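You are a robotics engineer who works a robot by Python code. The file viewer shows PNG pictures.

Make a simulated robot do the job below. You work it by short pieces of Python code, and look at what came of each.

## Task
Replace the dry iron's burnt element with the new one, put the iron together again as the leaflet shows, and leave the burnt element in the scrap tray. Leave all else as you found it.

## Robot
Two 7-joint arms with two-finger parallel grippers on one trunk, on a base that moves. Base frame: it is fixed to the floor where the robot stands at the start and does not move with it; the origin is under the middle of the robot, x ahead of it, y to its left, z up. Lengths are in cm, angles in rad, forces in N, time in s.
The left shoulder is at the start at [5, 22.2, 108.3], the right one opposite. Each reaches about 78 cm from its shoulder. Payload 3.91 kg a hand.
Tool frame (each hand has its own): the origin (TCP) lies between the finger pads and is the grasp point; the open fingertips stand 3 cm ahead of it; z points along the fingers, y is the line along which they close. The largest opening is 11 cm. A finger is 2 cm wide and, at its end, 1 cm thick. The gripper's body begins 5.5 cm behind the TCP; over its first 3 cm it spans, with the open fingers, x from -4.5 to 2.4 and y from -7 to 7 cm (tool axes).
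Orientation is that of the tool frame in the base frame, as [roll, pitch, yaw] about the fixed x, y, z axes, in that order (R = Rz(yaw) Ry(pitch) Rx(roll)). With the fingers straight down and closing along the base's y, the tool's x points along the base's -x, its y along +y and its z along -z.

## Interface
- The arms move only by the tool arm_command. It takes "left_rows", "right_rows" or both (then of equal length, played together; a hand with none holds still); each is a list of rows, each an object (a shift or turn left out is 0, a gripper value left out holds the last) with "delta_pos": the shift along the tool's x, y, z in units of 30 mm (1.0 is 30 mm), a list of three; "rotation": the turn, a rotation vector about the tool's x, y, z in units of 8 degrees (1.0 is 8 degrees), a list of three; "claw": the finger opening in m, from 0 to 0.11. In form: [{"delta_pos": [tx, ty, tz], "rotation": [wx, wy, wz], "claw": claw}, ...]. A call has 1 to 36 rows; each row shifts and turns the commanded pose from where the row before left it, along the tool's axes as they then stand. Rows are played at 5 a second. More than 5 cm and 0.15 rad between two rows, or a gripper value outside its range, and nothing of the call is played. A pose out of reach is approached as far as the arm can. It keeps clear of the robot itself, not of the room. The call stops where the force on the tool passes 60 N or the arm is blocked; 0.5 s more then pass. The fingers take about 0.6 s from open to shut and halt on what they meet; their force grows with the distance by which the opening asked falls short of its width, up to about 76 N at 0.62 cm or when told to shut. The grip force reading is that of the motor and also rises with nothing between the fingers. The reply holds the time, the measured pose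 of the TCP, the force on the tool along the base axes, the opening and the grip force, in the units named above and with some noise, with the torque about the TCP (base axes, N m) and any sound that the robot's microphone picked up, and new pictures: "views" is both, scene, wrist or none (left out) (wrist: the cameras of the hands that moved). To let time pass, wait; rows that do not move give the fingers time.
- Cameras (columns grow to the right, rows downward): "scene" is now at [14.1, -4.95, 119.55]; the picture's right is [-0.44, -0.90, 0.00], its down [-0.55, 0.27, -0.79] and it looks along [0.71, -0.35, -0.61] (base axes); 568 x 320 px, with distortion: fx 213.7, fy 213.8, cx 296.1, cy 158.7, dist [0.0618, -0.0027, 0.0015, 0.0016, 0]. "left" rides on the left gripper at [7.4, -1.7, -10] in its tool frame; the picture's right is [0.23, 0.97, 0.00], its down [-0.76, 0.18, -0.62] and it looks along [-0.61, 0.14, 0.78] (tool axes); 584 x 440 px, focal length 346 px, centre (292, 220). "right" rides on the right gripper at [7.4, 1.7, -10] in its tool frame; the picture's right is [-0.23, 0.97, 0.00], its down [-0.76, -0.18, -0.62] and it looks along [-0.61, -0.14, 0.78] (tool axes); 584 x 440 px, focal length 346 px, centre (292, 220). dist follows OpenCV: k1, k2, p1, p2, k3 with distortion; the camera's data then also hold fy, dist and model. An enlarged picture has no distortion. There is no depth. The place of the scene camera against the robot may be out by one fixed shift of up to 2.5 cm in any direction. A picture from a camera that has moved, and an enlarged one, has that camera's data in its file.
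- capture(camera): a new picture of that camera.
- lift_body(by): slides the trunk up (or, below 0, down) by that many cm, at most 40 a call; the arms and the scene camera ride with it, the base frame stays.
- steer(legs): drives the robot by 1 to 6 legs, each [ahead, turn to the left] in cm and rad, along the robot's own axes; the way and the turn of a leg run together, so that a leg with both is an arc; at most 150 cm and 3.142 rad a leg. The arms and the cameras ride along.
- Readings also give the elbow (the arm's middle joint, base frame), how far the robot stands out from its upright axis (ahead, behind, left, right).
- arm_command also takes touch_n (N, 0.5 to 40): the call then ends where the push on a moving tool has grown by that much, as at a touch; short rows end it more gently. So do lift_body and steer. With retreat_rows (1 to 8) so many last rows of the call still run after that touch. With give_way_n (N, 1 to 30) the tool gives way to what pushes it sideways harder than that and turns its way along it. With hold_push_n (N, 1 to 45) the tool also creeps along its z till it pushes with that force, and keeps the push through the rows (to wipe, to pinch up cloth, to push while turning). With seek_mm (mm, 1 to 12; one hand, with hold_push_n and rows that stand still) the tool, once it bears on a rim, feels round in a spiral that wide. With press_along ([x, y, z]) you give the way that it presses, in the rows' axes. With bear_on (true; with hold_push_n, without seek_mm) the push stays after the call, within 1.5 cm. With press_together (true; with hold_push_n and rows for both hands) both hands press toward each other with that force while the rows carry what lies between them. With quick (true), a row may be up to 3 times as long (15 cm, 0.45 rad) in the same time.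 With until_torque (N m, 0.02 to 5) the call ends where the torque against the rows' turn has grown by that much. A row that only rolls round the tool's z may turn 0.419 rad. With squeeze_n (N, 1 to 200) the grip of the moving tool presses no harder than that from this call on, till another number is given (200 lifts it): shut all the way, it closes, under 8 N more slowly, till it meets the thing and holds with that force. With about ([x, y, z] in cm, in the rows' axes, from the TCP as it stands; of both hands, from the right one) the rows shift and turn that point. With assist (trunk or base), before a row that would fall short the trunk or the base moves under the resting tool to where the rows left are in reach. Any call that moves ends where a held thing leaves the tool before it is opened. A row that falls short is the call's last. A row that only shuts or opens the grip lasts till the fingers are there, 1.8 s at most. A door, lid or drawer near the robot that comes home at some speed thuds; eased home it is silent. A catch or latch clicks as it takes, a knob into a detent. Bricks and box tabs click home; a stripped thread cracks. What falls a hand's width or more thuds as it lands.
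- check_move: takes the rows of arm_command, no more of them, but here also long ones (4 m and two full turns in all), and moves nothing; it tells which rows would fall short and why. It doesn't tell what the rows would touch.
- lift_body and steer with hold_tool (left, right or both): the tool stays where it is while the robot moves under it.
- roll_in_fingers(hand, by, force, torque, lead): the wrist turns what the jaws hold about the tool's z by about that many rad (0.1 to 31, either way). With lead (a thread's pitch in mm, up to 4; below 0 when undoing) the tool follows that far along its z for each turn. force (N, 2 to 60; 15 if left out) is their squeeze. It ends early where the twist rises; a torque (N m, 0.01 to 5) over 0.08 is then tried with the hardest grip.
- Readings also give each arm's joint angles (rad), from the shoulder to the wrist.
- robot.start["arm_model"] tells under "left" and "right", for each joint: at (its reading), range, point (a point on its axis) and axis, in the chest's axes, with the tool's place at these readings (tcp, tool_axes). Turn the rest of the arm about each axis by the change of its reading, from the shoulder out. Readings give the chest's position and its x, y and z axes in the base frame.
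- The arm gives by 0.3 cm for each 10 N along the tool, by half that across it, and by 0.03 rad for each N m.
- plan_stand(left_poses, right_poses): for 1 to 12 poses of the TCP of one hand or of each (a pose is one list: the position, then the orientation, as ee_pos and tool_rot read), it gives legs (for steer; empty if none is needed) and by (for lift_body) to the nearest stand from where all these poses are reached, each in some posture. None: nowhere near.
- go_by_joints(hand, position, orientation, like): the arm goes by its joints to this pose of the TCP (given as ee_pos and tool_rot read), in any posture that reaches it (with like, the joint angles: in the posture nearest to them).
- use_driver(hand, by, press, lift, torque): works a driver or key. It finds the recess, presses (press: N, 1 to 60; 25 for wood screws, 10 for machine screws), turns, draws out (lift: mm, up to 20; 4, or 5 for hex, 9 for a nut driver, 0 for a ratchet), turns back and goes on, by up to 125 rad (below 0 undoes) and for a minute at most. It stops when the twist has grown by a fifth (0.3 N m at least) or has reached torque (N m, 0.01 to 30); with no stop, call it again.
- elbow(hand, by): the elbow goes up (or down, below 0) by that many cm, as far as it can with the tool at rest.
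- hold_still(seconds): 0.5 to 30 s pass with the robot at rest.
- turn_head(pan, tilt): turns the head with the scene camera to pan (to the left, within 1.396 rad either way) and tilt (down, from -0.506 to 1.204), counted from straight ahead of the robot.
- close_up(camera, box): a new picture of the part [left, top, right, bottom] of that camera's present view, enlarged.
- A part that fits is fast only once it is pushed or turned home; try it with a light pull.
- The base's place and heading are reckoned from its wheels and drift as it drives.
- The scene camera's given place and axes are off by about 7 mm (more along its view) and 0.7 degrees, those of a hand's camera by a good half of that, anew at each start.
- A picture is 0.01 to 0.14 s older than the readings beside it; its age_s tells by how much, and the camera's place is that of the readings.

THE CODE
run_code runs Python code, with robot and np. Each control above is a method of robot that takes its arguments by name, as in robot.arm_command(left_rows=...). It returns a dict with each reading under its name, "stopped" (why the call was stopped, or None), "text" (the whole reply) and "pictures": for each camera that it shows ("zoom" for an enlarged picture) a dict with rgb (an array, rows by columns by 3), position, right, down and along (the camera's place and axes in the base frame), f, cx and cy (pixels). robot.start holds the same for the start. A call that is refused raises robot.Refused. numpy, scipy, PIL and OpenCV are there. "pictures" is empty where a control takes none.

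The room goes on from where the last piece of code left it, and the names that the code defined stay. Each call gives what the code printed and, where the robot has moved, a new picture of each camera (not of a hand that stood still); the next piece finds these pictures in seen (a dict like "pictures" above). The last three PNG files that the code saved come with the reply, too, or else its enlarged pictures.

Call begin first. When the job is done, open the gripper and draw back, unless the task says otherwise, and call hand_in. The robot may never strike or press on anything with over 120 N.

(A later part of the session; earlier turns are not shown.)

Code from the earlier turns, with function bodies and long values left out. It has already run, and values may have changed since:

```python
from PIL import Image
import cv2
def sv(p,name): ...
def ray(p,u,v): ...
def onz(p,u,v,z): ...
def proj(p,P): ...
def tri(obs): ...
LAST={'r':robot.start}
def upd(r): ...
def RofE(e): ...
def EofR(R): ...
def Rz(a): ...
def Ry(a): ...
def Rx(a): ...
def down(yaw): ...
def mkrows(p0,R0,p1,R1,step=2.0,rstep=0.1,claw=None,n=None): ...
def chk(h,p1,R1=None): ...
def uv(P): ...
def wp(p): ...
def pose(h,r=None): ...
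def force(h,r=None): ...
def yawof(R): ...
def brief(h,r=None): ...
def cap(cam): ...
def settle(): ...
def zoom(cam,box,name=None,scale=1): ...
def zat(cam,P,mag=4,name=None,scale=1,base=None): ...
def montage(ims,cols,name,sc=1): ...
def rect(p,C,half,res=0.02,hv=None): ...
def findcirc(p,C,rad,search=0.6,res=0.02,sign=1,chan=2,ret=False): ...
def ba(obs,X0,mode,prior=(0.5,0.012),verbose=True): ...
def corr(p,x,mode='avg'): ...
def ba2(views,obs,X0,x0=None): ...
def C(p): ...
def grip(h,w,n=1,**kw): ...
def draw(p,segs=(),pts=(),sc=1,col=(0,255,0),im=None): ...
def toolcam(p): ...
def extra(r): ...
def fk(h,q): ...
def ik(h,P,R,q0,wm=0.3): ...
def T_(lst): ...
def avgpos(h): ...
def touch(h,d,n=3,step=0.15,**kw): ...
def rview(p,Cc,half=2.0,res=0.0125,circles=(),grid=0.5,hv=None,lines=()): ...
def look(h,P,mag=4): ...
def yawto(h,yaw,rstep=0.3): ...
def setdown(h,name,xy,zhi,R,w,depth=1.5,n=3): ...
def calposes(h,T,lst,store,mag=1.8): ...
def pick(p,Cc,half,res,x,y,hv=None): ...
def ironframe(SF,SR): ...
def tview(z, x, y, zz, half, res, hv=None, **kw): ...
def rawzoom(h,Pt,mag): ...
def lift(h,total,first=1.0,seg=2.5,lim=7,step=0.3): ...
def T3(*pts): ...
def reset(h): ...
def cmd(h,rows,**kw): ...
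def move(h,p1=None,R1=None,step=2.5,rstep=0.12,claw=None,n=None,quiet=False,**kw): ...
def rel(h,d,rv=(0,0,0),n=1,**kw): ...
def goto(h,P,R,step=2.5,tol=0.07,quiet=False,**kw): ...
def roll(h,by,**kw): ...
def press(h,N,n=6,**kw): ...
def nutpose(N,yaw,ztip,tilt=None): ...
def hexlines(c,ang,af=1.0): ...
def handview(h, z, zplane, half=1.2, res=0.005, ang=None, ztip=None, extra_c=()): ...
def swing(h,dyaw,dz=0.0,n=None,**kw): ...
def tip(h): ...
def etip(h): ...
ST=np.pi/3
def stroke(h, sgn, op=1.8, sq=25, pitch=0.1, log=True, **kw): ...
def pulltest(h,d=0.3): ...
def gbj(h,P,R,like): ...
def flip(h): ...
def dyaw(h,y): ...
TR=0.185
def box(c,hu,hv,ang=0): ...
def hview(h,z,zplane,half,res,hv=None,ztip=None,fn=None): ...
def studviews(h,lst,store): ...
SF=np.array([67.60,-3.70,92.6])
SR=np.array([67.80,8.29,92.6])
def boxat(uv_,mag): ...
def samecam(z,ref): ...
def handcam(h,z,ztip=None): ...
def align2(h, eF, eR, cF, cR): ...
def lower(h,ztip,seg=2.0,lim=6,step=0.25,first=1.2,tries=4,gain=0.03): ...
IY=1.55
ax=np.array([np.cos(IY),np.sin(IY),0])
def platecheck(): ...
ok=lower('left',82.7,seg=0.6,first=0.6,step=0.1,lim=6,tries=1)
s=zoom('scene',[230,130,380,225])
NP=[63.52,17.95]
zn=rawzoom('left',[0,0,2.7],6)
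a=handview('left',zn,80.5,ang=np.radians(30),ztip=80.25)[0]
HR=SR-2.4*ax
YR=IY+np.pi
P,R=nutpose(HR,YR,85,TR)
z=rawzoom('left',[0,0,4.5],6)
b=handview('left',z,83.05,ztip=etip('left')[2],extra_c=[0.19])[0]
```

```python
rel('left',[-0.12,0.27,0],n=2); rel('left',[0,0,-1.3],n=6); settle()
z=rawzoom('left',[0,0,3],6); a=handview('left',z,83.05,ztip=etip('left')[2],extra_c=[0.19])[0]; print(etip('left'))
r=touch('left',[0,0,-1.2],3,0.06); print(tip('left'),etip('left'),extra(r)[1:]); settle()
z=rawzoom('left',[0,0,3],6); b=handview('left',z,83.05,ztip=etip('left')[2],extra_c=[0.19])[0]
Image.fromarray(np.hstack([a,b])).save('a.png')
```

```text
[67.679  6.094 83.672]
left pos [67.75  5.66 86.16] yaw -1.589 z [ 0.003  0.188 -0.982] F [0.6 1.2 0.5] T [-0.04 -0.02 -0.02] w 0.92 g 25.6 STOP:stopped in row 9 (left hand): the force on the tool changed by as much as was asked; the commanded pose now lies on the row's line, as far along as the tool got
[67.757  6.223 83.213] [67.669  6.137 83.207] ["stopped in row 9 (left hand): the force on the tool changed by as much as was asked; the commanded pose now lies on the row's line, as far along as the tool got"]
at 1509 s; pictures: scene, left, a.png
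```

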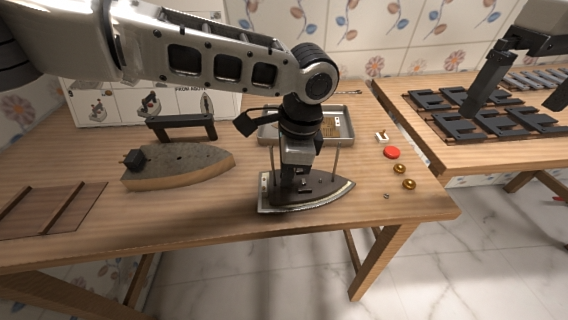

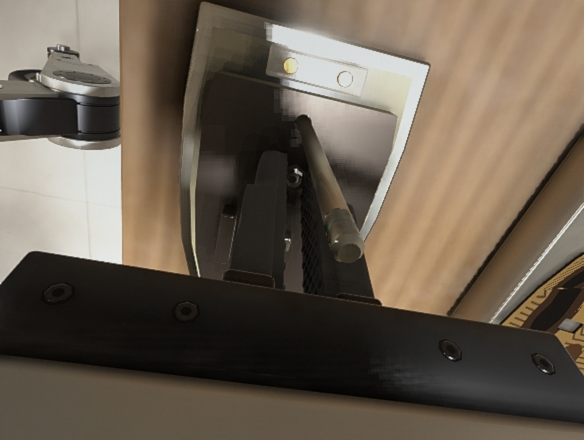

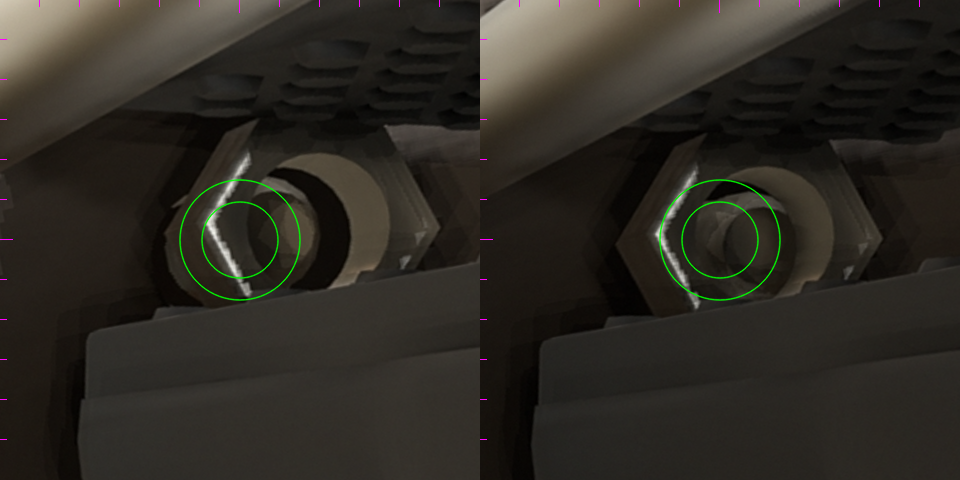

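```python
rel('left',[0.0,-0.13,0.1],n=2)
r=touch('left',[0,0,-0.9],3,0.05); print(tip('left'),etip('left'),extra(r)[1:]); settle()
z=rawzoom('left',[0,0,3],6); b=handview('left',z,83.05,ztip=etip('left')[2],extra_c=[0.19])[0]
Image.fromarray(b).save('a.png')
```

```text
left pos [67.78  5.41 85.86] yaw -1.589 z [ 0.003  0.188 -0.982] F [0.1 0.4 0.2] T [0.01 0.   0.02] w 0.92 g 25.7 STOP:stopped in row 10 (left hand): the force on the tool changed by as much as was asked; the commanded pose now lies on the row's line, as far along as the tool got
[67.787  5.972 82.913] [67.704  5.899 82.882] ["stopped in row 10 (left hand): the force on the tool changed by as much as was asked; the commanded pose now lies on the row's line, as far along as the tool got"]
at 1513 s; pictures: scene, left, a.png
```

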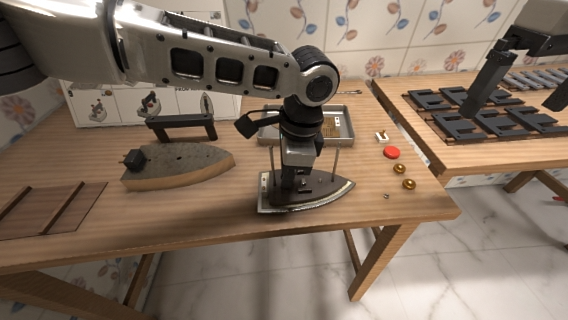

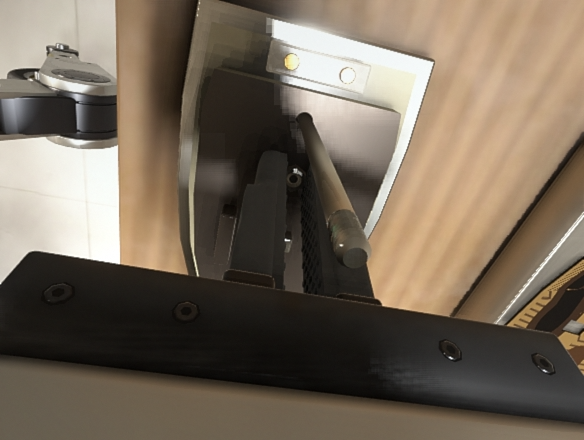

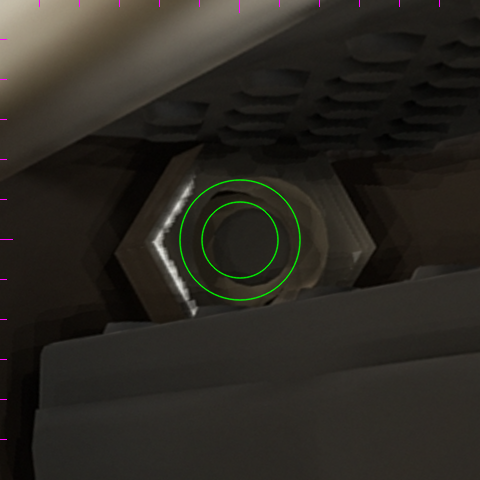

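```python
rel('left',[0,0,-0.1]); settle(); brief('left')
r=swing('left',dyaw('left',YR+ST/2),touch_n=12); brief('left')
r=swing('left',-ST,dz=-0.03,touch_n=12); brief('left'); print(extra(r)[1:])
def tstroke(h,ztarget,op=1.8,sq=20,push=0.04,ut=None,verbose=True):
    grip(h,op)
    dz=float(np.clip(ztarget-etip(h)[2],-0.15,0.15))
    r=swing(h,ST,dz=dz,touch_n=12)
    if r['stopped']: print('back stop',r['stopped']); brief(h); return r,False
    r=grip(h,0,squeeze_n=sq); w0=r[h+'_width']
    r=swing(h,-ST,dz=-push,**(dict(until_torque=ut) if ut else dict(touch_n=14)))
    w=r[h+'_width']; F=force(h)
    if verbose: print('w %.2f>%.2f F'%(w0,w),F.round(0),'Tz %.2f'%r[h+'_torque'][2],'z %.2f'%tip(h)[2],[l for l in extra(r) if 'allow' not in l])
    return r,(not r['stopped'] and 0.8<w<1.02)
NS=1
for i in range(3):
    r,ok=tstroke('left',82.72); NS+=1
    if not ok: break
off=pulltest('left',0.25)
```

```text
left pos [67.78  5.41 85.86] yaw -1.590 z [ 0.004  0.185 -0.983] F [ 0.2 -0.8  2.1] T [0.   0.02 0.  ] w 0.92 g 26.1 
left pos [67.85  5.74 85.85] yaw -1.064 z [-0.093  0.164 -0.982] F [-1.6  3.   3.3] T [ 0.18  0.03 -0.01] w 1.01 g 34.1 
left pos [67.42  5.54 85.86] yaw -2.113 z [ 0.099  0.161 -0.982] F [2.2 0.5 0.5] T [ 0.01 -0.02  0.01] w 0.91 g 26.0 
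[]
w 0.91>0.91 F [ 4. -2.  0.] Tz -0.02 z 82.52 []
w 0.91>0.91 F [2. 2. 2.] Tz -0.02 z 82.76 []
w 0.94>0.94 F [ 0. -1.  1.] Tz 0.05 z 82.76 []
pull [-0.3 -0.5 -5.1] dz 0.01
at 1537 s; pictures: scene, left
```

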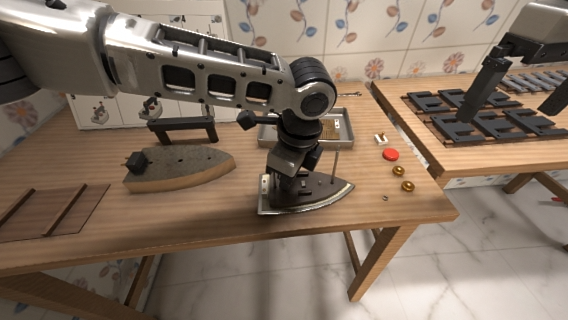

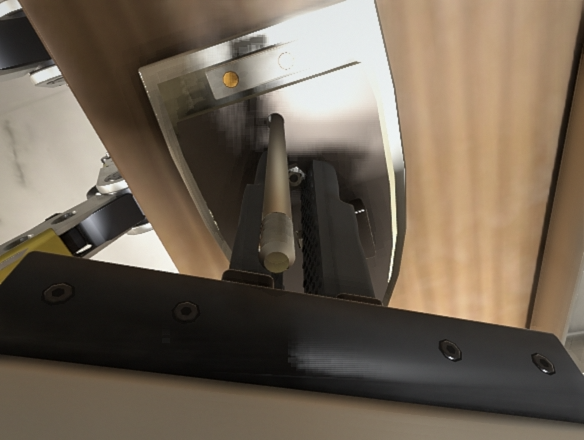

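```python
for i in range(17):
    zt=max(82.48,82.78-NS*0.0167)
    r,ok=tstroke('left',zt,ut=0.15,push=0.02); NS+=1
    if not ok: break
print(NS); grip('left',1.8); settle(); z=rawzoom('left',[0,0,2.7],6); a=handview('left',z,82.75,ang=np.radians(0),ztip=82.47)[0]
S2=zoom('scene',[240,140,370,220]); montage([cv2.resize(S2['rgb'],(855,480)),a],2,'a.png')
```

```text
w 0.89>0.89 F [ 2. -0. -0.] Tz -0.04 z 82.74 []
w 0.90>0.90 F [3. 2. 2.] Tz -0.03 z 82.86 []
w 0.95>0.95 F [ 4. -0.  0.] Tz 0.00 z 82.76 []
w 0.88>0.87 F [1. 0. 0.] Tz 0.02 z 82.80 []
w 0.91>0.91 F [ 3. -1.  0.] Tz 0.01 z 82.65 []
w 0.88>0.87 F [ 2.  2. -0.] Tz 0.01 z 82.64 []
w 0.88>0.87 F [ 3. -3.  0.] Tz -0.02 z 82.64 []
w 0.89>0.89 F [2. 2. 0.] Tz 0.01 z 82.77 []
w 0.90>0.90 F [ 2. -1. -0.] Tz 0.01 z 82.63 []
w 0.91>0.90 F [ 5. -3. -0.] Tz -0.02 z 82.75 []
w 0.94>0.00 F [ 1. -2.  4.] Tz 0.00 z 82.99 ['stopped in row 8 (left hand): the held thing left the tool; the commanded pose is now the measured one']
15
at 1602 s; pictures: scene, left, a.png
```

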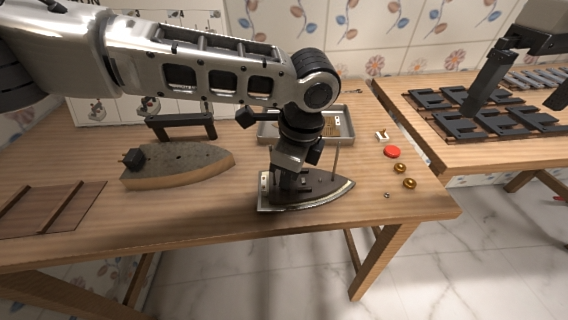

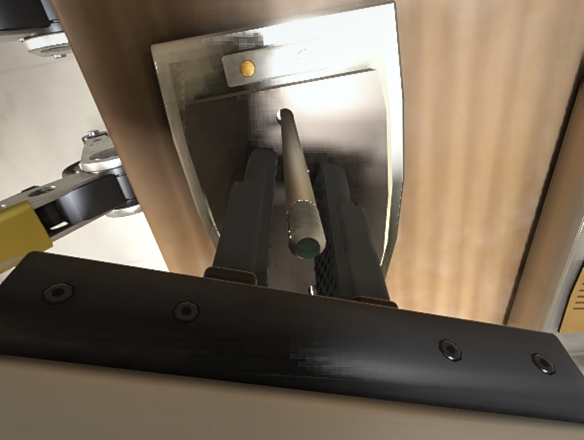

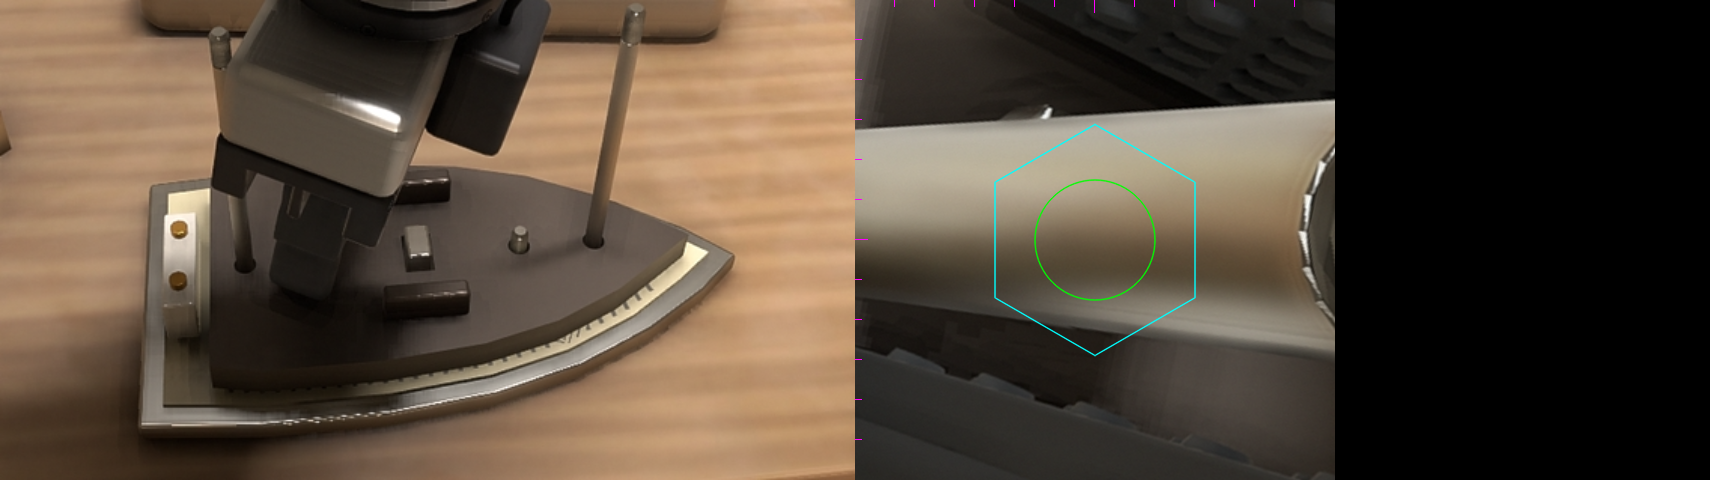

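```python
swing('left',dyaw('left',YR),touch_n=6); settle(); brief('left')
z=rawzoom('left',[0,0,3.2],6); a=handview('left',z,82.85,ang=np.radians(0),ztip=etip('left')[2])[0]; print(etip('left'))
Image.fromarray(a).save('a.png')
```

```text
left pos [67.68  5.34 85.77] yaw -1.582 z [ 0.007  0.189 -0.982] F [-0.1 -0.1 -0.2] T [ 0.01 -0.02  0.  ] w 1.81 g 0.1 
[67.663  5.897 82.877]
at 1603 s; pictures: scene, left, a.png
```

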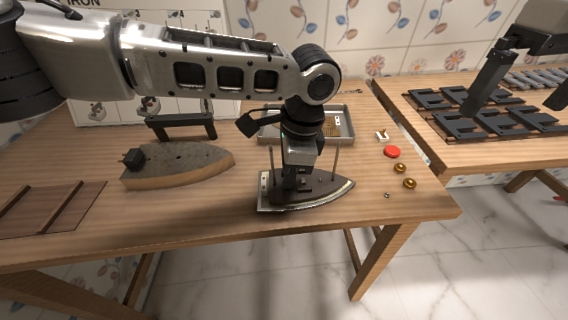

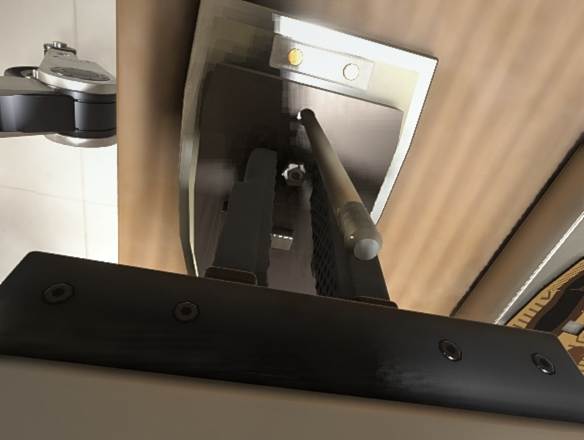

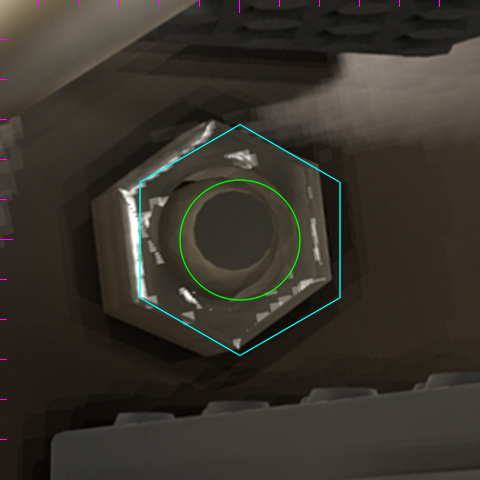

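```python
rel('left',[0.04,0.06,0])
r=touch('left',[0,0,-0.9],3,0.06); print(tip('left'))
rel('left',[0,0,0.1]); settle(); brief('left')
swing('left',dyaw('left',np.radians(246.7)),touch_n=6); grip('left',0,squeeze_n=20); swing('left',dyaw('left',YR-ST/2),touch_n=12); brief('left')
def tstroke(h,op=1.8,sq=20,ut=0.15,dz=0.0,n=8):
    grip(h,op)
    if dz: rel(h,[0,0,dz])
    r=swing(h,ST,touch_n=12)
    if r['stopped']: print('back stop',r['stopped']); brief(h); return r,False
    r=grip(h,0,squeeze_n=sq); w0=r[h+'_width']
    r=swing(h,-ST,until_torque=ut,n=n)
    w=r[h+'_width']; F=force(h)
    print('w %.2f>%.2f F'%(w0,w),F.round(0),'Tz %.2f'%r[h+'_torque'][2],'z %.2f'%tip(h)[2],[l for l in extra(r) if 'allow' not in l])
    return r,(not r['stopped'] and 0.8<w<1.0 and r[h+'_torque'][2]<0.1)
for i in range(13):
    r,ok=tstroke('left',n=8 if NS<20 else 14); NS+=1
    if not ok: break
print(NS); brief('left')
```

```text
left pos [67.76  5.43 85.24] yaw -1.582 z [ 0.007  0.189 -0.982] F [0.5 1.1 0.2] T [ 0.01 -0.02  0.  ] w 1.81 g 0.0 STOP:stopped in row 11 (left hand): the force on the tool changed by as much as was asked; the commanded pose now lies on the row's line, as far along as the tool got
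[67.776  5.997 82.294]
left pos [67.79  5.55 85.43] yaw -1.582 z [ 0.007  0.189 -0.982] F [-0.2  0.2 -0.1] T [ 0.03  0.   -0.02] w 1.81 g 0.1 
left pos [67.49  5.58 85.39] yaw -2.116 z [ 0.102  0.16  -0.982] F [ 2.6 -1.4 -0.4] T [ 0.03 -0.05  0.01] w 0.89 g 44.7 
w 0.87>0.87 F [ 4. -2.  0.] Tz -0.03 z 82.48 []
w 0.93>0.93 F [ 3. -0.  1.] Tz 0.01 z 82.42 []
w 0.92>0.92 F [ 2. -0.  0.] Tz -0.04 z 82.48 []
w 0.89>0.89 F [ 3. -3. -1.] Tz 0.03 z 82.46 []
w 0.90>0.90 F [ 2. -1.  1.] Tz -0.03 z 82.48 []
w 0.87>0.87 F [-1. -2.  0.] Tz 0.00 z 82.37 []
w 0.89>0.89 F [-0.  3. -0.] Tz 0.01 z 82.51 []
w 0.90>0.90 F [-1. -1. -1.] Tz 0.01 z 82.52 []
w 0.89>0.89 F [ 2. -0. -0.] Tz -0.01 z 82.45 []
w 0.97>1.05 F [ 2.  1. -0.] Tz 0.05 z 82.49 []
25
left pos [67.51  5.53 85.44] yaw -2.119 z [ 0.103  0.158 -0.982] F [ 2.3  0.8 -0.1] T [ 0.02 -0.09  0.05] w 1.05 g 19.0
at 1675 s; pictures: scene, left
```

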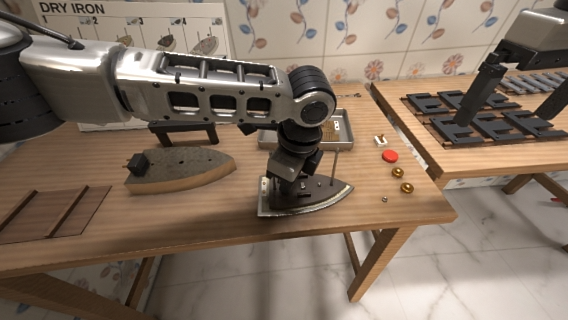

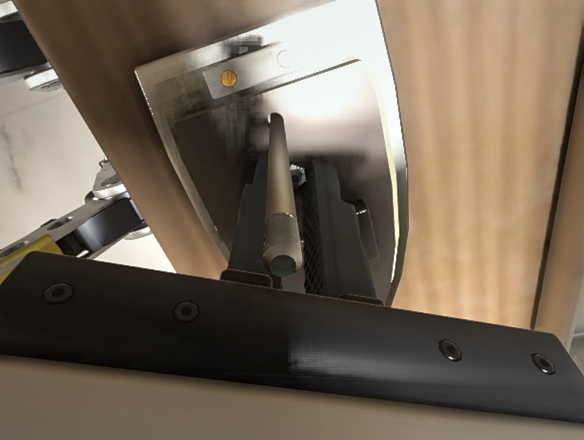

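```python
grip('left',1.8); swing('left',dyaw('left',YR),touch_n=6); settle(); brief('left')
z=rawzoom('left',[0,0,2.8],6); a=handview('left',z,82.7,ang=np.radians(14),ztip=82.45)[0]
Image.fromarray(a).save('a.png')
```

```text
left pos [67.7   5.54 85.48] yaw -1.589 z [ 0.009  0.19  -0.982] F [-0.  -0.4  0. ] T [-0.02 -0.03  0.02] w 1.85 g 0.1
at 1677 s; pictures: scene, left, a.png
```

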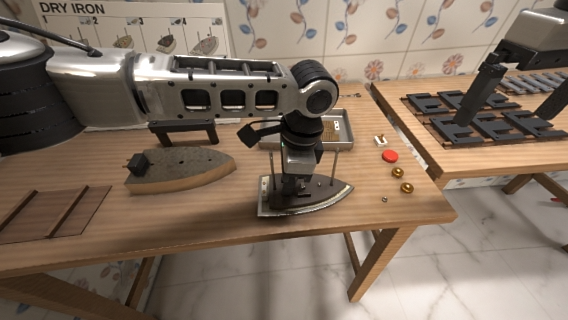

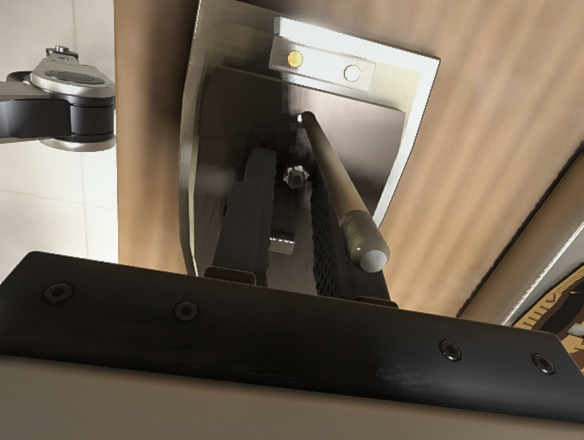

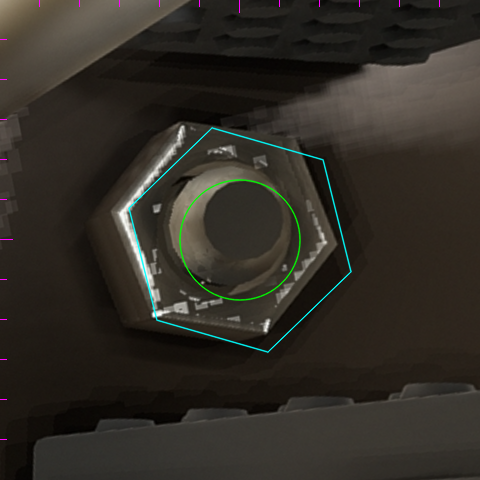

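```python
def meanT(h,n=4):
    T=[]
    for i in range(n): settle(); T.append(LAST['r'][h+'_torque'][2])
    return np.mean(T)
rel('left',[0.05,0.06,0]); swing('left',dyaw('left',np.radians(261.8)),touch_n=6)
S1=zoom('scene',[240,140,370,220])
grip('left',0,squeeze_n=200); print(meanT('left')); brief('left')
for i in range(6):
    swing('left',-0.065,n=2); T=meanT('left'); print('yaw %.1f T %.3f w %.2f'%(np.degrees(yawof(pose('left')[1]))%360,T,LAST['r']['left_width']),force('left').round(1),extra(LAST['r']))
    if T>0.16 or LAST['r']['left_width']>0.98: break
S2=zoom('scene',[240,140,370,220]); montage([S1['rgb'],S2['rgb']],2,'a.png')
```

```text
-0.004999999999999999
left pos [67.73  5.5  85.38] yaw -1.719 z [ 0.033  0.188 -0.982] F [ 0.3  0.5 -0.1] T [0.01 0.03 0.01] w 0.87 g 76.2 
yaw 258.0 T -0.007 w 0.87 [-1.6 -1.  -3. ] []
yaw 254.2 T 0.018 w 0.87 [-0.8 -0.3 -2.9] []
yaw 250.6 T 0.020 w 0.87 [-0.2 -0.4  0.3] []
yaw 246.8 T -0.000 w 0.87 [-0.5 -0.3 -3.3] []
yaw 243.0 T 0.022 w 0.87 [-0.4 -0.1 -2.7] []
yaw 239.1 T 0.050 w 0.87 [ 1.6 -3.2 -3.4] []
at 1698 s; pictures: scene, left, a.png
```

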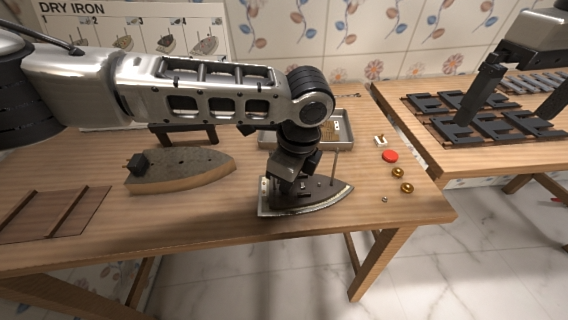

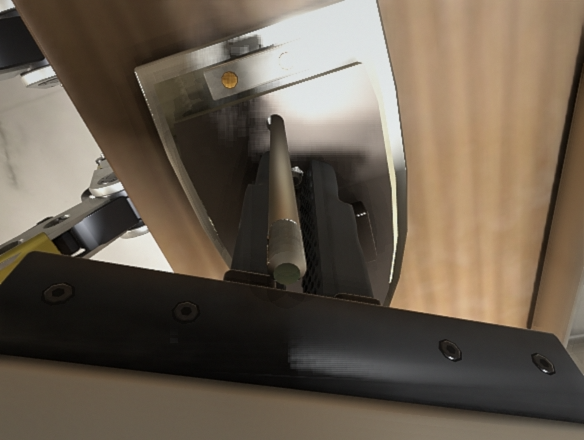

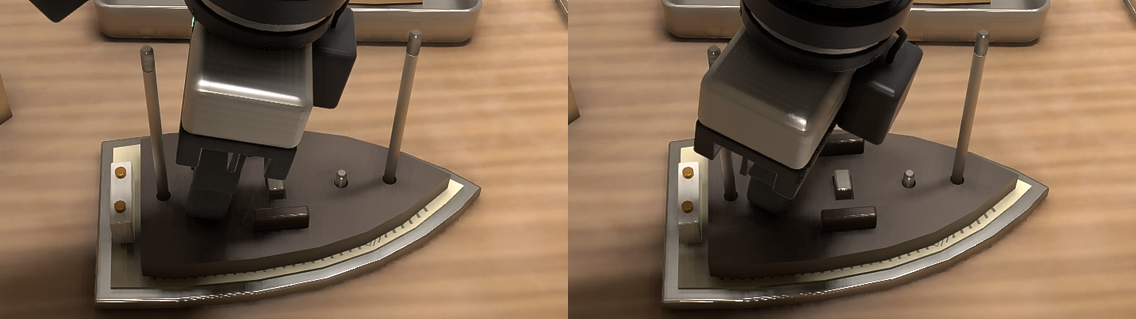

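```python
def snug(h,Y,lim=0.16,stepa=0.105):
    grip(h,1.8); swing(h,ST,touch_n=12); grip(h,0,squeeze_n=200); T0=meanT(h,3); print('start T %.3f w %.2f'%(T0,LAST['r'][h+'_width']))
    n=int(round(ST/stepa))
    for i in range(n):
        r=swing(h,-ST/n,n=2); T=meanT(h,3); print('yaw %.1f T %.3f w %.2f'%(np.degrees(yawof(pose(h)[1]))%360,T,LAST['r'][h+'_width']),force(h).round(1),extra(r)[1:])
        if T>lim or LAST['r'][h+'_width']>1.0 or r['stopped']: return True
    return False
done=snug('left',YR)
S2=zoom('scene',[240,140,370,220]); montage([S1['rgb'],S2['rgb']],2,'a.png')
```

```text
start T -0.057 w 0.87
yaw 293.1 T 0.043 w 0.87 [0.2 2.9 0.7] []
yaw 287.3 T 0.053 w 0.87 [ 0.1  0.  -0.2] []
yaw 281.3 T 0.027 w 0.87 [ 0.6 -0.1  2.5] []
yaw 275.5 T 0.100 w 0.87 [-2.1 -1.1  2.4] []
yaw 269.2 T 0.093 w 0.87 [0.2 0.1 2.7] []
yaw 263.7 T 0.127 w 0.87 [-2.3  2.2  1.3] []
yaw 257.6 T 0.077 w 0.87 [ 0.1 -0.2 -0.2] []
yaw 251.4 T 0.107 w 0.87 [-2.4  1.   2.8] []
yaw 245.2 T 0.127 w 0.87 [-1.7 -2.   0.7] []
yaw 239.6 T 0.140 w 0.86 [-0.1 -0.2  0.3] []
at 1725 s; pictures: scene, a.png
```

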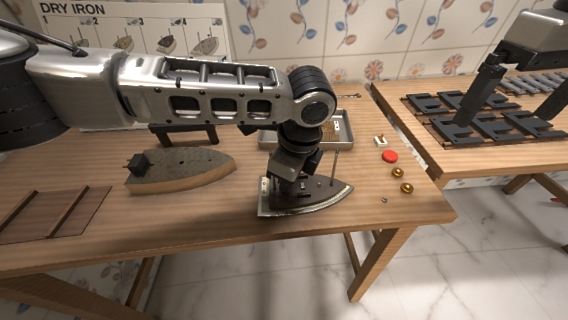

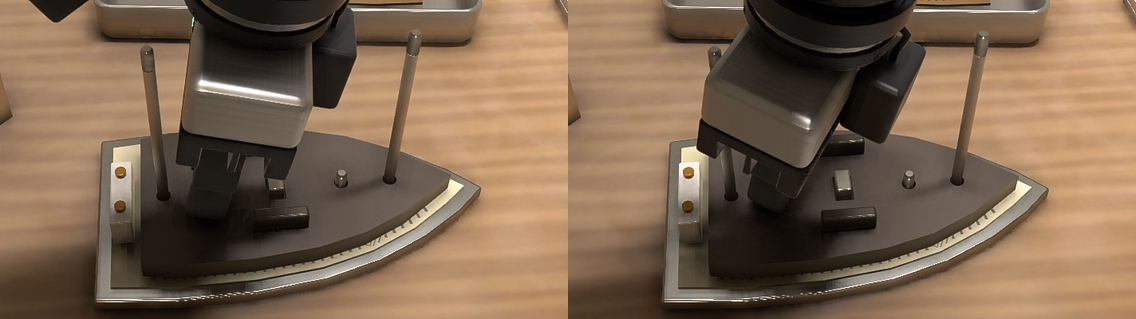

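```python
grip('left',1.8); swing('left',dyaw('left',YR),touch_n=6)
rel('left',[0,0,2],n=5,touch_n=5); P,R=nutpose(HR+[0,-0.8,0],YR,98,TR); goto('left',P,R,step=1.5,quiet=True)
goto('left',[64,40,104],down(4.71),quiet=True)
NP=[63.96,-14.28]; TF=0.15
yawto('right',1.57)
P,R=nutpose(NP,1.57,95,TF); goto('right',P,R,quiet=True,claw=1.9)
P,R=nutpose(NP,1.57,84,TF); goto('right',P,R,quiet=True,step=1.5)
P,R=nutpose(NP,1.57,81.2,TF); goto('right',P,R,step=0.6); settle()
z=rawzoom('right',[0,0,3.7],6); a=handview('right',z,80.5,ang=np.radians(30),ztip=etip('right')[2])[0]; Image.fromarray(a).save('a.png')
```

```text
right pos [ 63.95 -13.91  84.05] yaw 1.574 z [-0.003 -0.153 -0.988] F [-0.2  0.  -0.3] T [ 0.   -0.03  0.02] w 1.86 g 0.0
at 1744 s; pictures: scene, right, left, a.png
```

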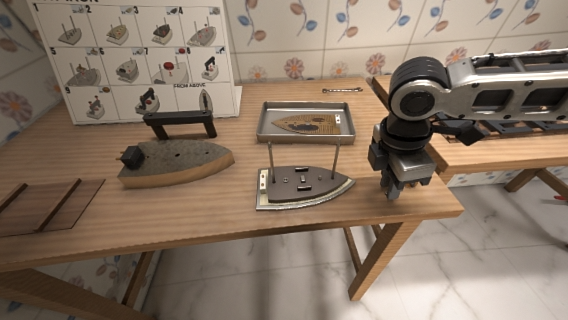

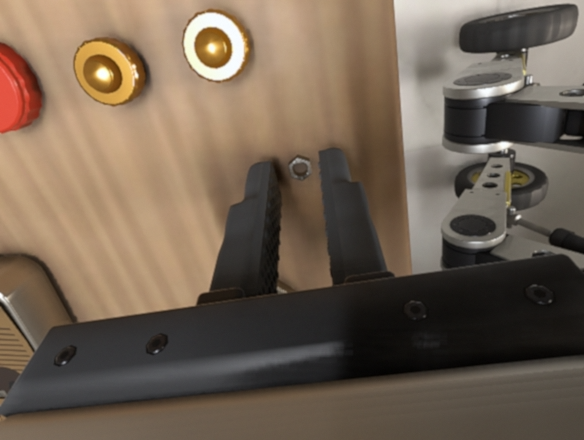

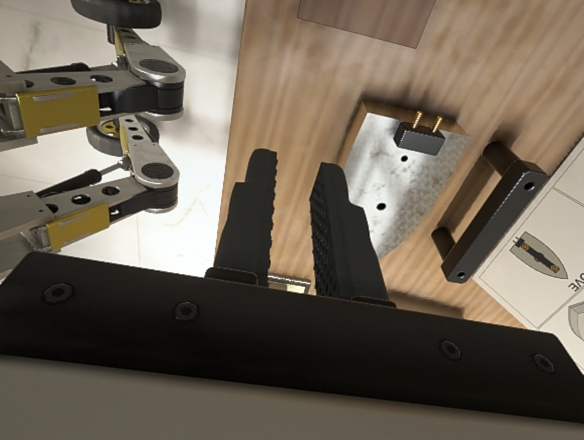

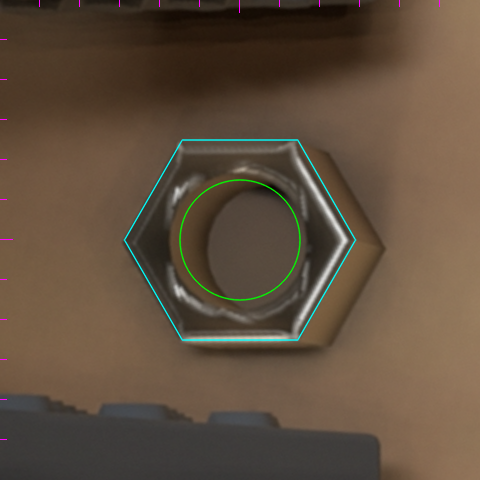

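```python
r=touch('right',[0,0,-1.4],3,0.07); print(tip('right'))
rel('right',[0,0,0.06]); grip('right',0,squeeze_n=25); settle(); brief('right')
rel('right',[0,0,2],n=4); settle(); zn=rawzoom('right',[0,0,2.7],6); 
a=handview('right',zn,80.5,ang=np.radians(30),ztip=80.22)[0]
P,R=nutpose(NP,1.57,97,TF); goto('right',P,R,quiet=True)
HF=SF+2.6*ax
P,R=nutpose(HF+[0,0.8,0],IY,97,TF); goto('right',P,R,quiet=True)
P,R=nutpose(HF,IY,87,TF); goto('right',P,R,step=1,touch_n=4,quiet=True)
P,R=nutpose(HF,IY,85,TF); goto('right',P,R,step=0.5,touch_n=4); settle()
z=rawzoom('right',[0,0,4.5],6); b=handview('right',z,83.1,ztip=etip('right')[2],extra_c=[0.19])[0]
rel('right',[0,0,-1.3],n=6); settle()
z=rawzoom('right',[0,0,3],6); c=handview('right',z,83.1,ztip=etip('right')[2],extra_c=[0.19])[0]
Image.fromarray(np.hstack([a,b,c])).save('a.png')
```

```text
right pos [ 64.05 -13.78  83.18] yaw 1.574 z [-0.003 -0.153 -0.988] F [-0.4 -1.2 -0.2] T [ 0.01 -0.04 -0.01] w 1.86 g 0.0 STOP:stopped in row 17 (right hand): the force on the tool changed by as much as was asked; the commanded pose now lies on the row's line, as far along as the tool got
[ 64.037 -14.236  80.216]
right pos [ 64.05 -13.78  83.19] yaw 1.574 z [-0.003 -0.153 -0.988] F [ 0.3 -0.1 -0.2] T [-0.    0.01  0.  ] w 0.92 g 37.7 
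right pos [67.69 -0.57 87.9 ] yaw 1.548 z [ 0.001 -0.148 -0.989] F [ 0.1 -0.6  0.4] T [ 0.    0.02 -0.04] w 0.92 g 38.3
at 1763 s; pictures: scene, right, a.png
```

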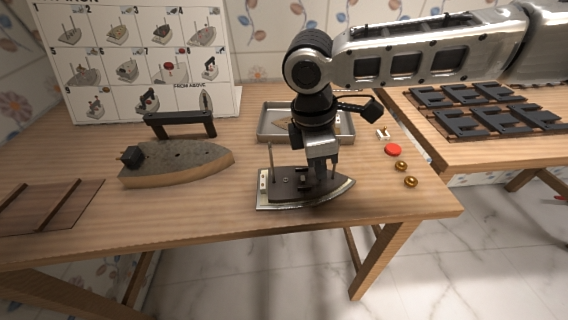

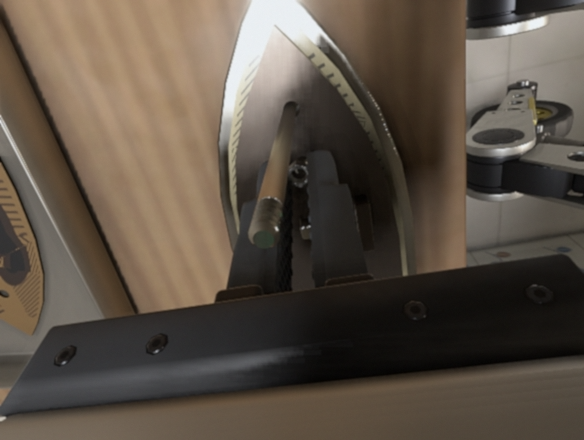

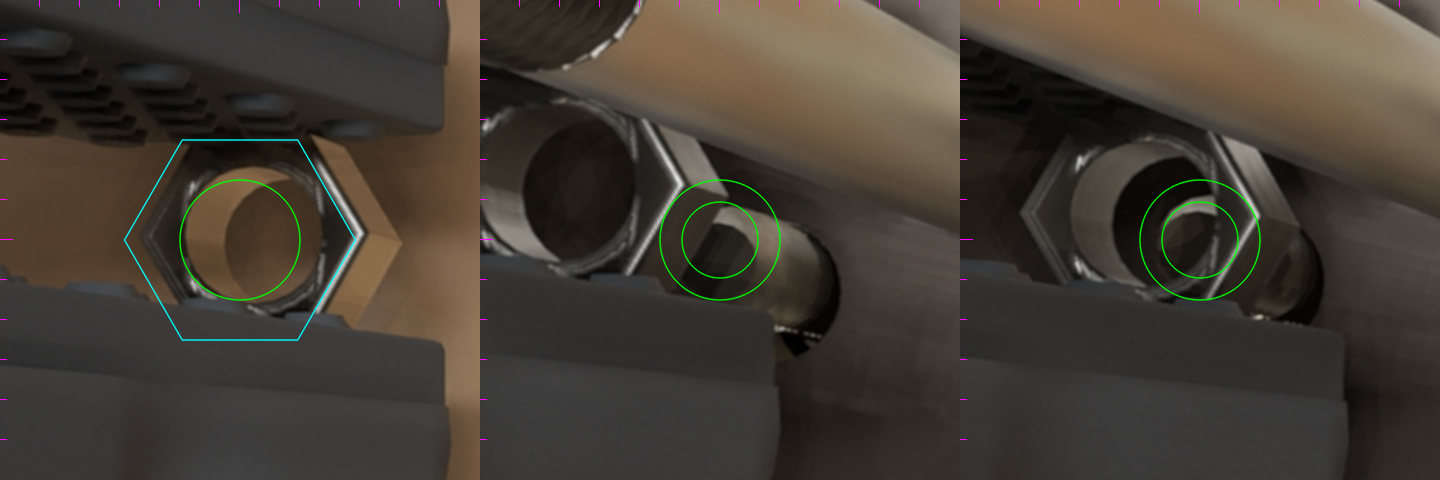

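```python
rel('right',[-0.07,0.03,0])
r=touch('right',[0,0,-1.2],3,0.06); print(tip('right'),etip('right')); settle()
z=rawzoom('right',[0,0,3],6); b=handview('right',z,83.1,ztip=etip('right')[2],extra_c=[0.19])[0]
Image.fromarray(b).save('a.png')
```

```text
right pos [67.61 -0.43 85.82] yaw 1.548 z [-0.001 -0.147 -0.989] F [-0.3 -0.  -0.2] T [0.06 0.01 0.  ] w 0.92 g 37.9 STOP:stopped in row 15 (right hand): the force on the tool changed by as much as was asked; the commanded pose now lies on the row's line, as far along as the tool got
[67.606 -0.877 82.853] [67.592 -0.902 82.849]
at 1768 s; pictures: scene, right, a.png
```

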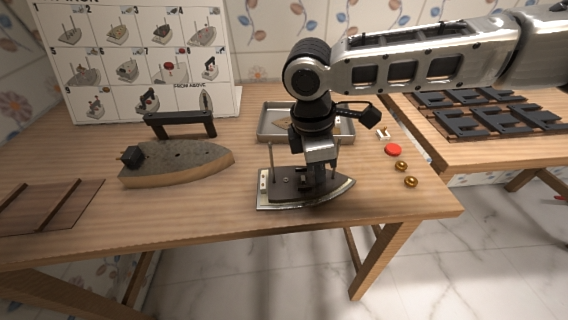

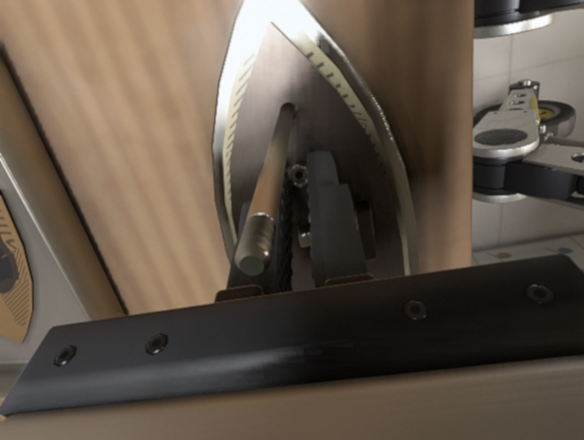

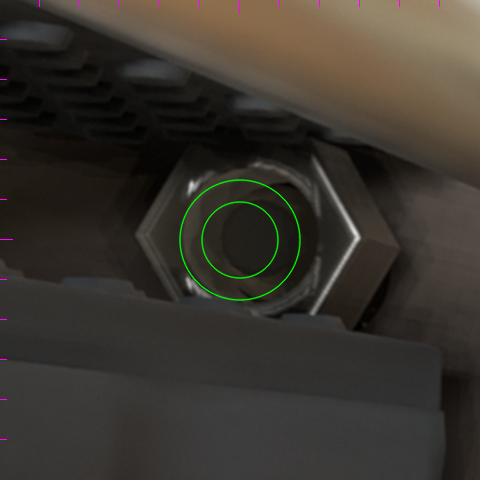

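```python
rel('right',[0,0,-0.1]); settle(); brief('right')
r=swing('right',dyaw('right',IY+ST/2),touch_n=12); brief('right')
r=swing('right',-ST,touch_n=12); brief('right'); print(extra(r)[1:])
NS=1
for i in range(3):
    r,ok=tstroke('right',dz=-0.08 if i==0 else 0); NS+=1
    if not ok: break
off=pulltest('right',0.25)
if not off and ok:
    grip('right',1.8); r=touch('right',[0,0,-0.9],3,0.06); print(tip('right')); rel('right',[0,0,0.12])
    for i in range(17):
        r,ok=tstroke('right',sq=25); NS+=1
        if not ok: break
    print(NS)
    grip('right',1.8); swing('right',dyaw('right',IY),touch_n=6); settle()
    z=rawzoom('right',[0,0,2.8],6); a=handview('right',z,82.8,ang=np.radians(0),ztip=82.45)[0]; Image.fromarray(a).save('a.png')
```

```text
right pos [67.61 -0.43 85.82] yaw 1.549 z [-0.001 -0.146 -0.989] F [-1.8  2.3  2. ] T [0.03 0.05 0.02] w 0.92 g 37.9 
right pos [67.38 -0.6  85.68] yaw 2.077 z [ 0.079 -0.135 -0.988] F [ 2.1 -2.6  0.5] T [-0.05 -0.07 -0.08] w 1.02 g 25.0 
right pos [67.82 -0.61 85.72] yaw 1.029 z [-0.079 -0.132 -0.988] F [ 0.5 -0.9  2.8] T [-0.01 -0.   -0.03] w 1.02 g 24.6 
[]
w 1.05>1.05 F [0. 1. 0.] Tz 0.01 z 82.53 []
pull [-1.3  0.2 -0.2] dz 0.22
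at 1780 s; pictures: scene, right
```

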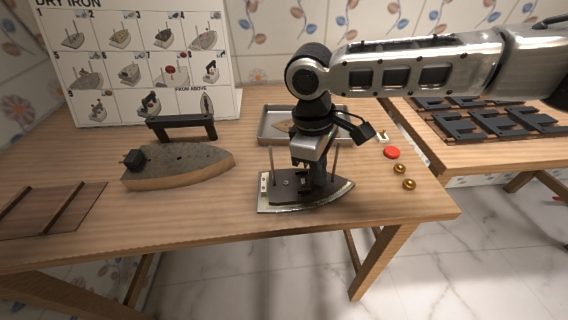

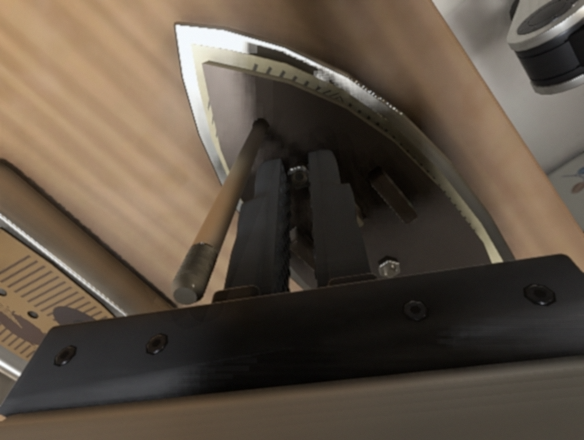

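```python
settle(); brief('right')
z=rawzoom('right',[0,0,2.7],6); a=handview('right',z,83.3,ztip=etip('right')[2],extra_c=[0.19])[0]
montage([cv2.resize(z['rgb'],(637,480)),a],2,'a.png')
```

```text
right pos [67.82 -0.62 85.72] yaw 1.028 z [-0.077 -0.126 -0.989] F [-0.6  0.4  0. ] T [ 0.04  0.02 -0.02] w 1.05 g 13.7
at 1780 s; pictures: scene, a.png
```

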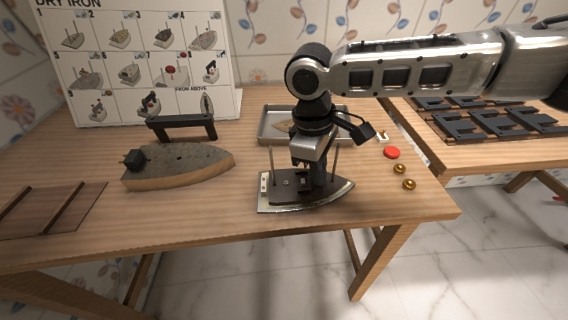

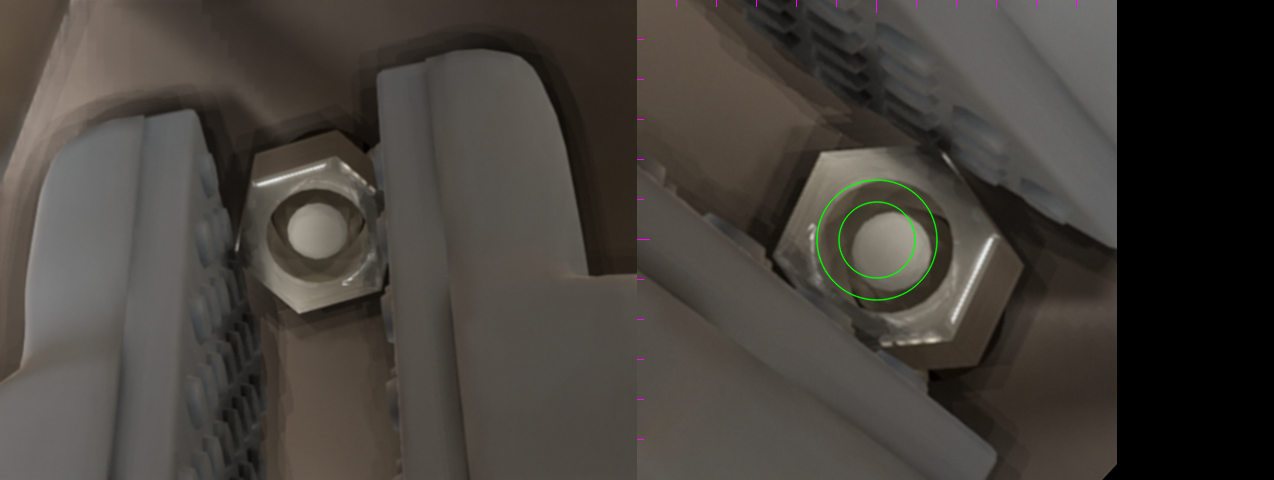

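```python
r=touch('right',[0,0,-0.6],2.5,0.05); print(tip('right'))
grip('right',1.8); swing('right',dyaw('right',np.radians(94)),touch_n=6); settle()
z=rawzoom('right',[0,0,2.7],6); a=handview('right',z,83.15,ang=np.radians(34),ztip=etip('right')[2],extra_c=[0.19])[0]; print(etip('right'))
Image.fromarray(a).save('a.png')
```

```text
right pos [67.82 -0.62 85.72] yaw 1.028 z [-0.076 -0.129 -0.989] F [ 0.2 -0.5 -1.2] T [0.02 0.02 0.  ] w 1.05 g 13.8 STOP:stopped in row 6 (right hand): the force on the tool changed by as much as was asked; the commanded pose now lies on the row's line, as far along as the tool got
[67.591 -1.009 82.754]
[67.702 -1.007 82.743]
at 1785 s; pictures: scene, right, a.png
```

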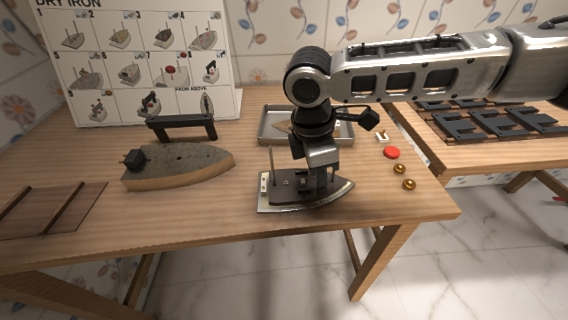

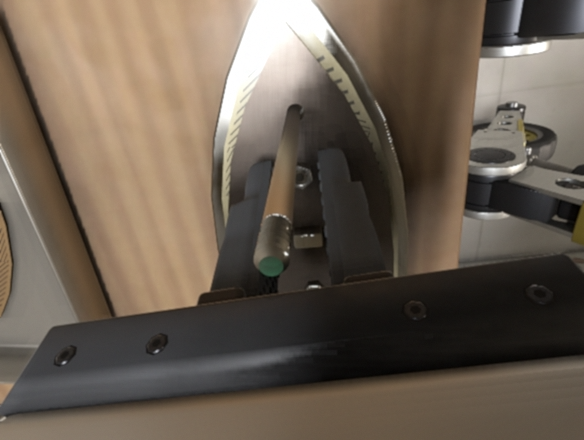

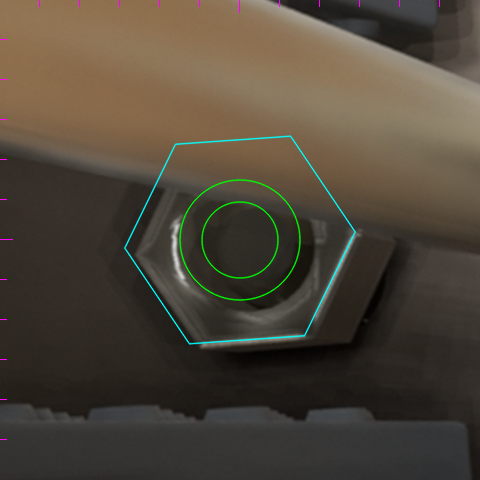

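```python
rel('right',[0,0,-0.08]); grip('right',0,squeeze_n=30); rel('right',[0,0,-0.08]); r=swing('right',dyaw('right',IY-ST/2),touch_n=12); brief('right')
for i in range(3):
    r,ok=tstroke('right',sq=30); NS+=1
    if not ok: break
z0=pose('right')[0][2]
for i in range(4):
    rel('right',[0,0,0.1]); settle(); print(force('right').round(1),round(pose('right')[0][2]-z0,2))
    if force('right')[2]<-4: break
rel('right',[0,0,-0.1*(i+1)]); brief('right')
```

```text
right pos [67.82 -0.8  85.52] yaw 1.021 z [-0.08  -0.129 -0.988] F [-1.5  0.5  0.5] T [-0.03  0.04 -0.04] w 0.94 g 25.7 
w 0.91>0.91 F [ 1. -1.  2.] Tz 0.00 z 82.70 []
w 0.88>0.88 F [1. 3. 0.] Tz 0.02 z 82.61 []
w 0.92>0.92 F [-2. -0.  0.] Tz -0.01 z 82.63 []
[-2.4  0.  -0. ] 0.0
[-2.7  0.5 -2.2] 0.0
[-2.5  1.  -6.6] 0.0
right pos [67.87 -0.71 85.6 ] yaw 1.023 z [-0.078 -0.127 -0.989] F [-2.6  0.1  1.5] T [-0.01  0.09  0.  ] w 0.92 g 32.1
at 1807 s; pictures: scene, right
```

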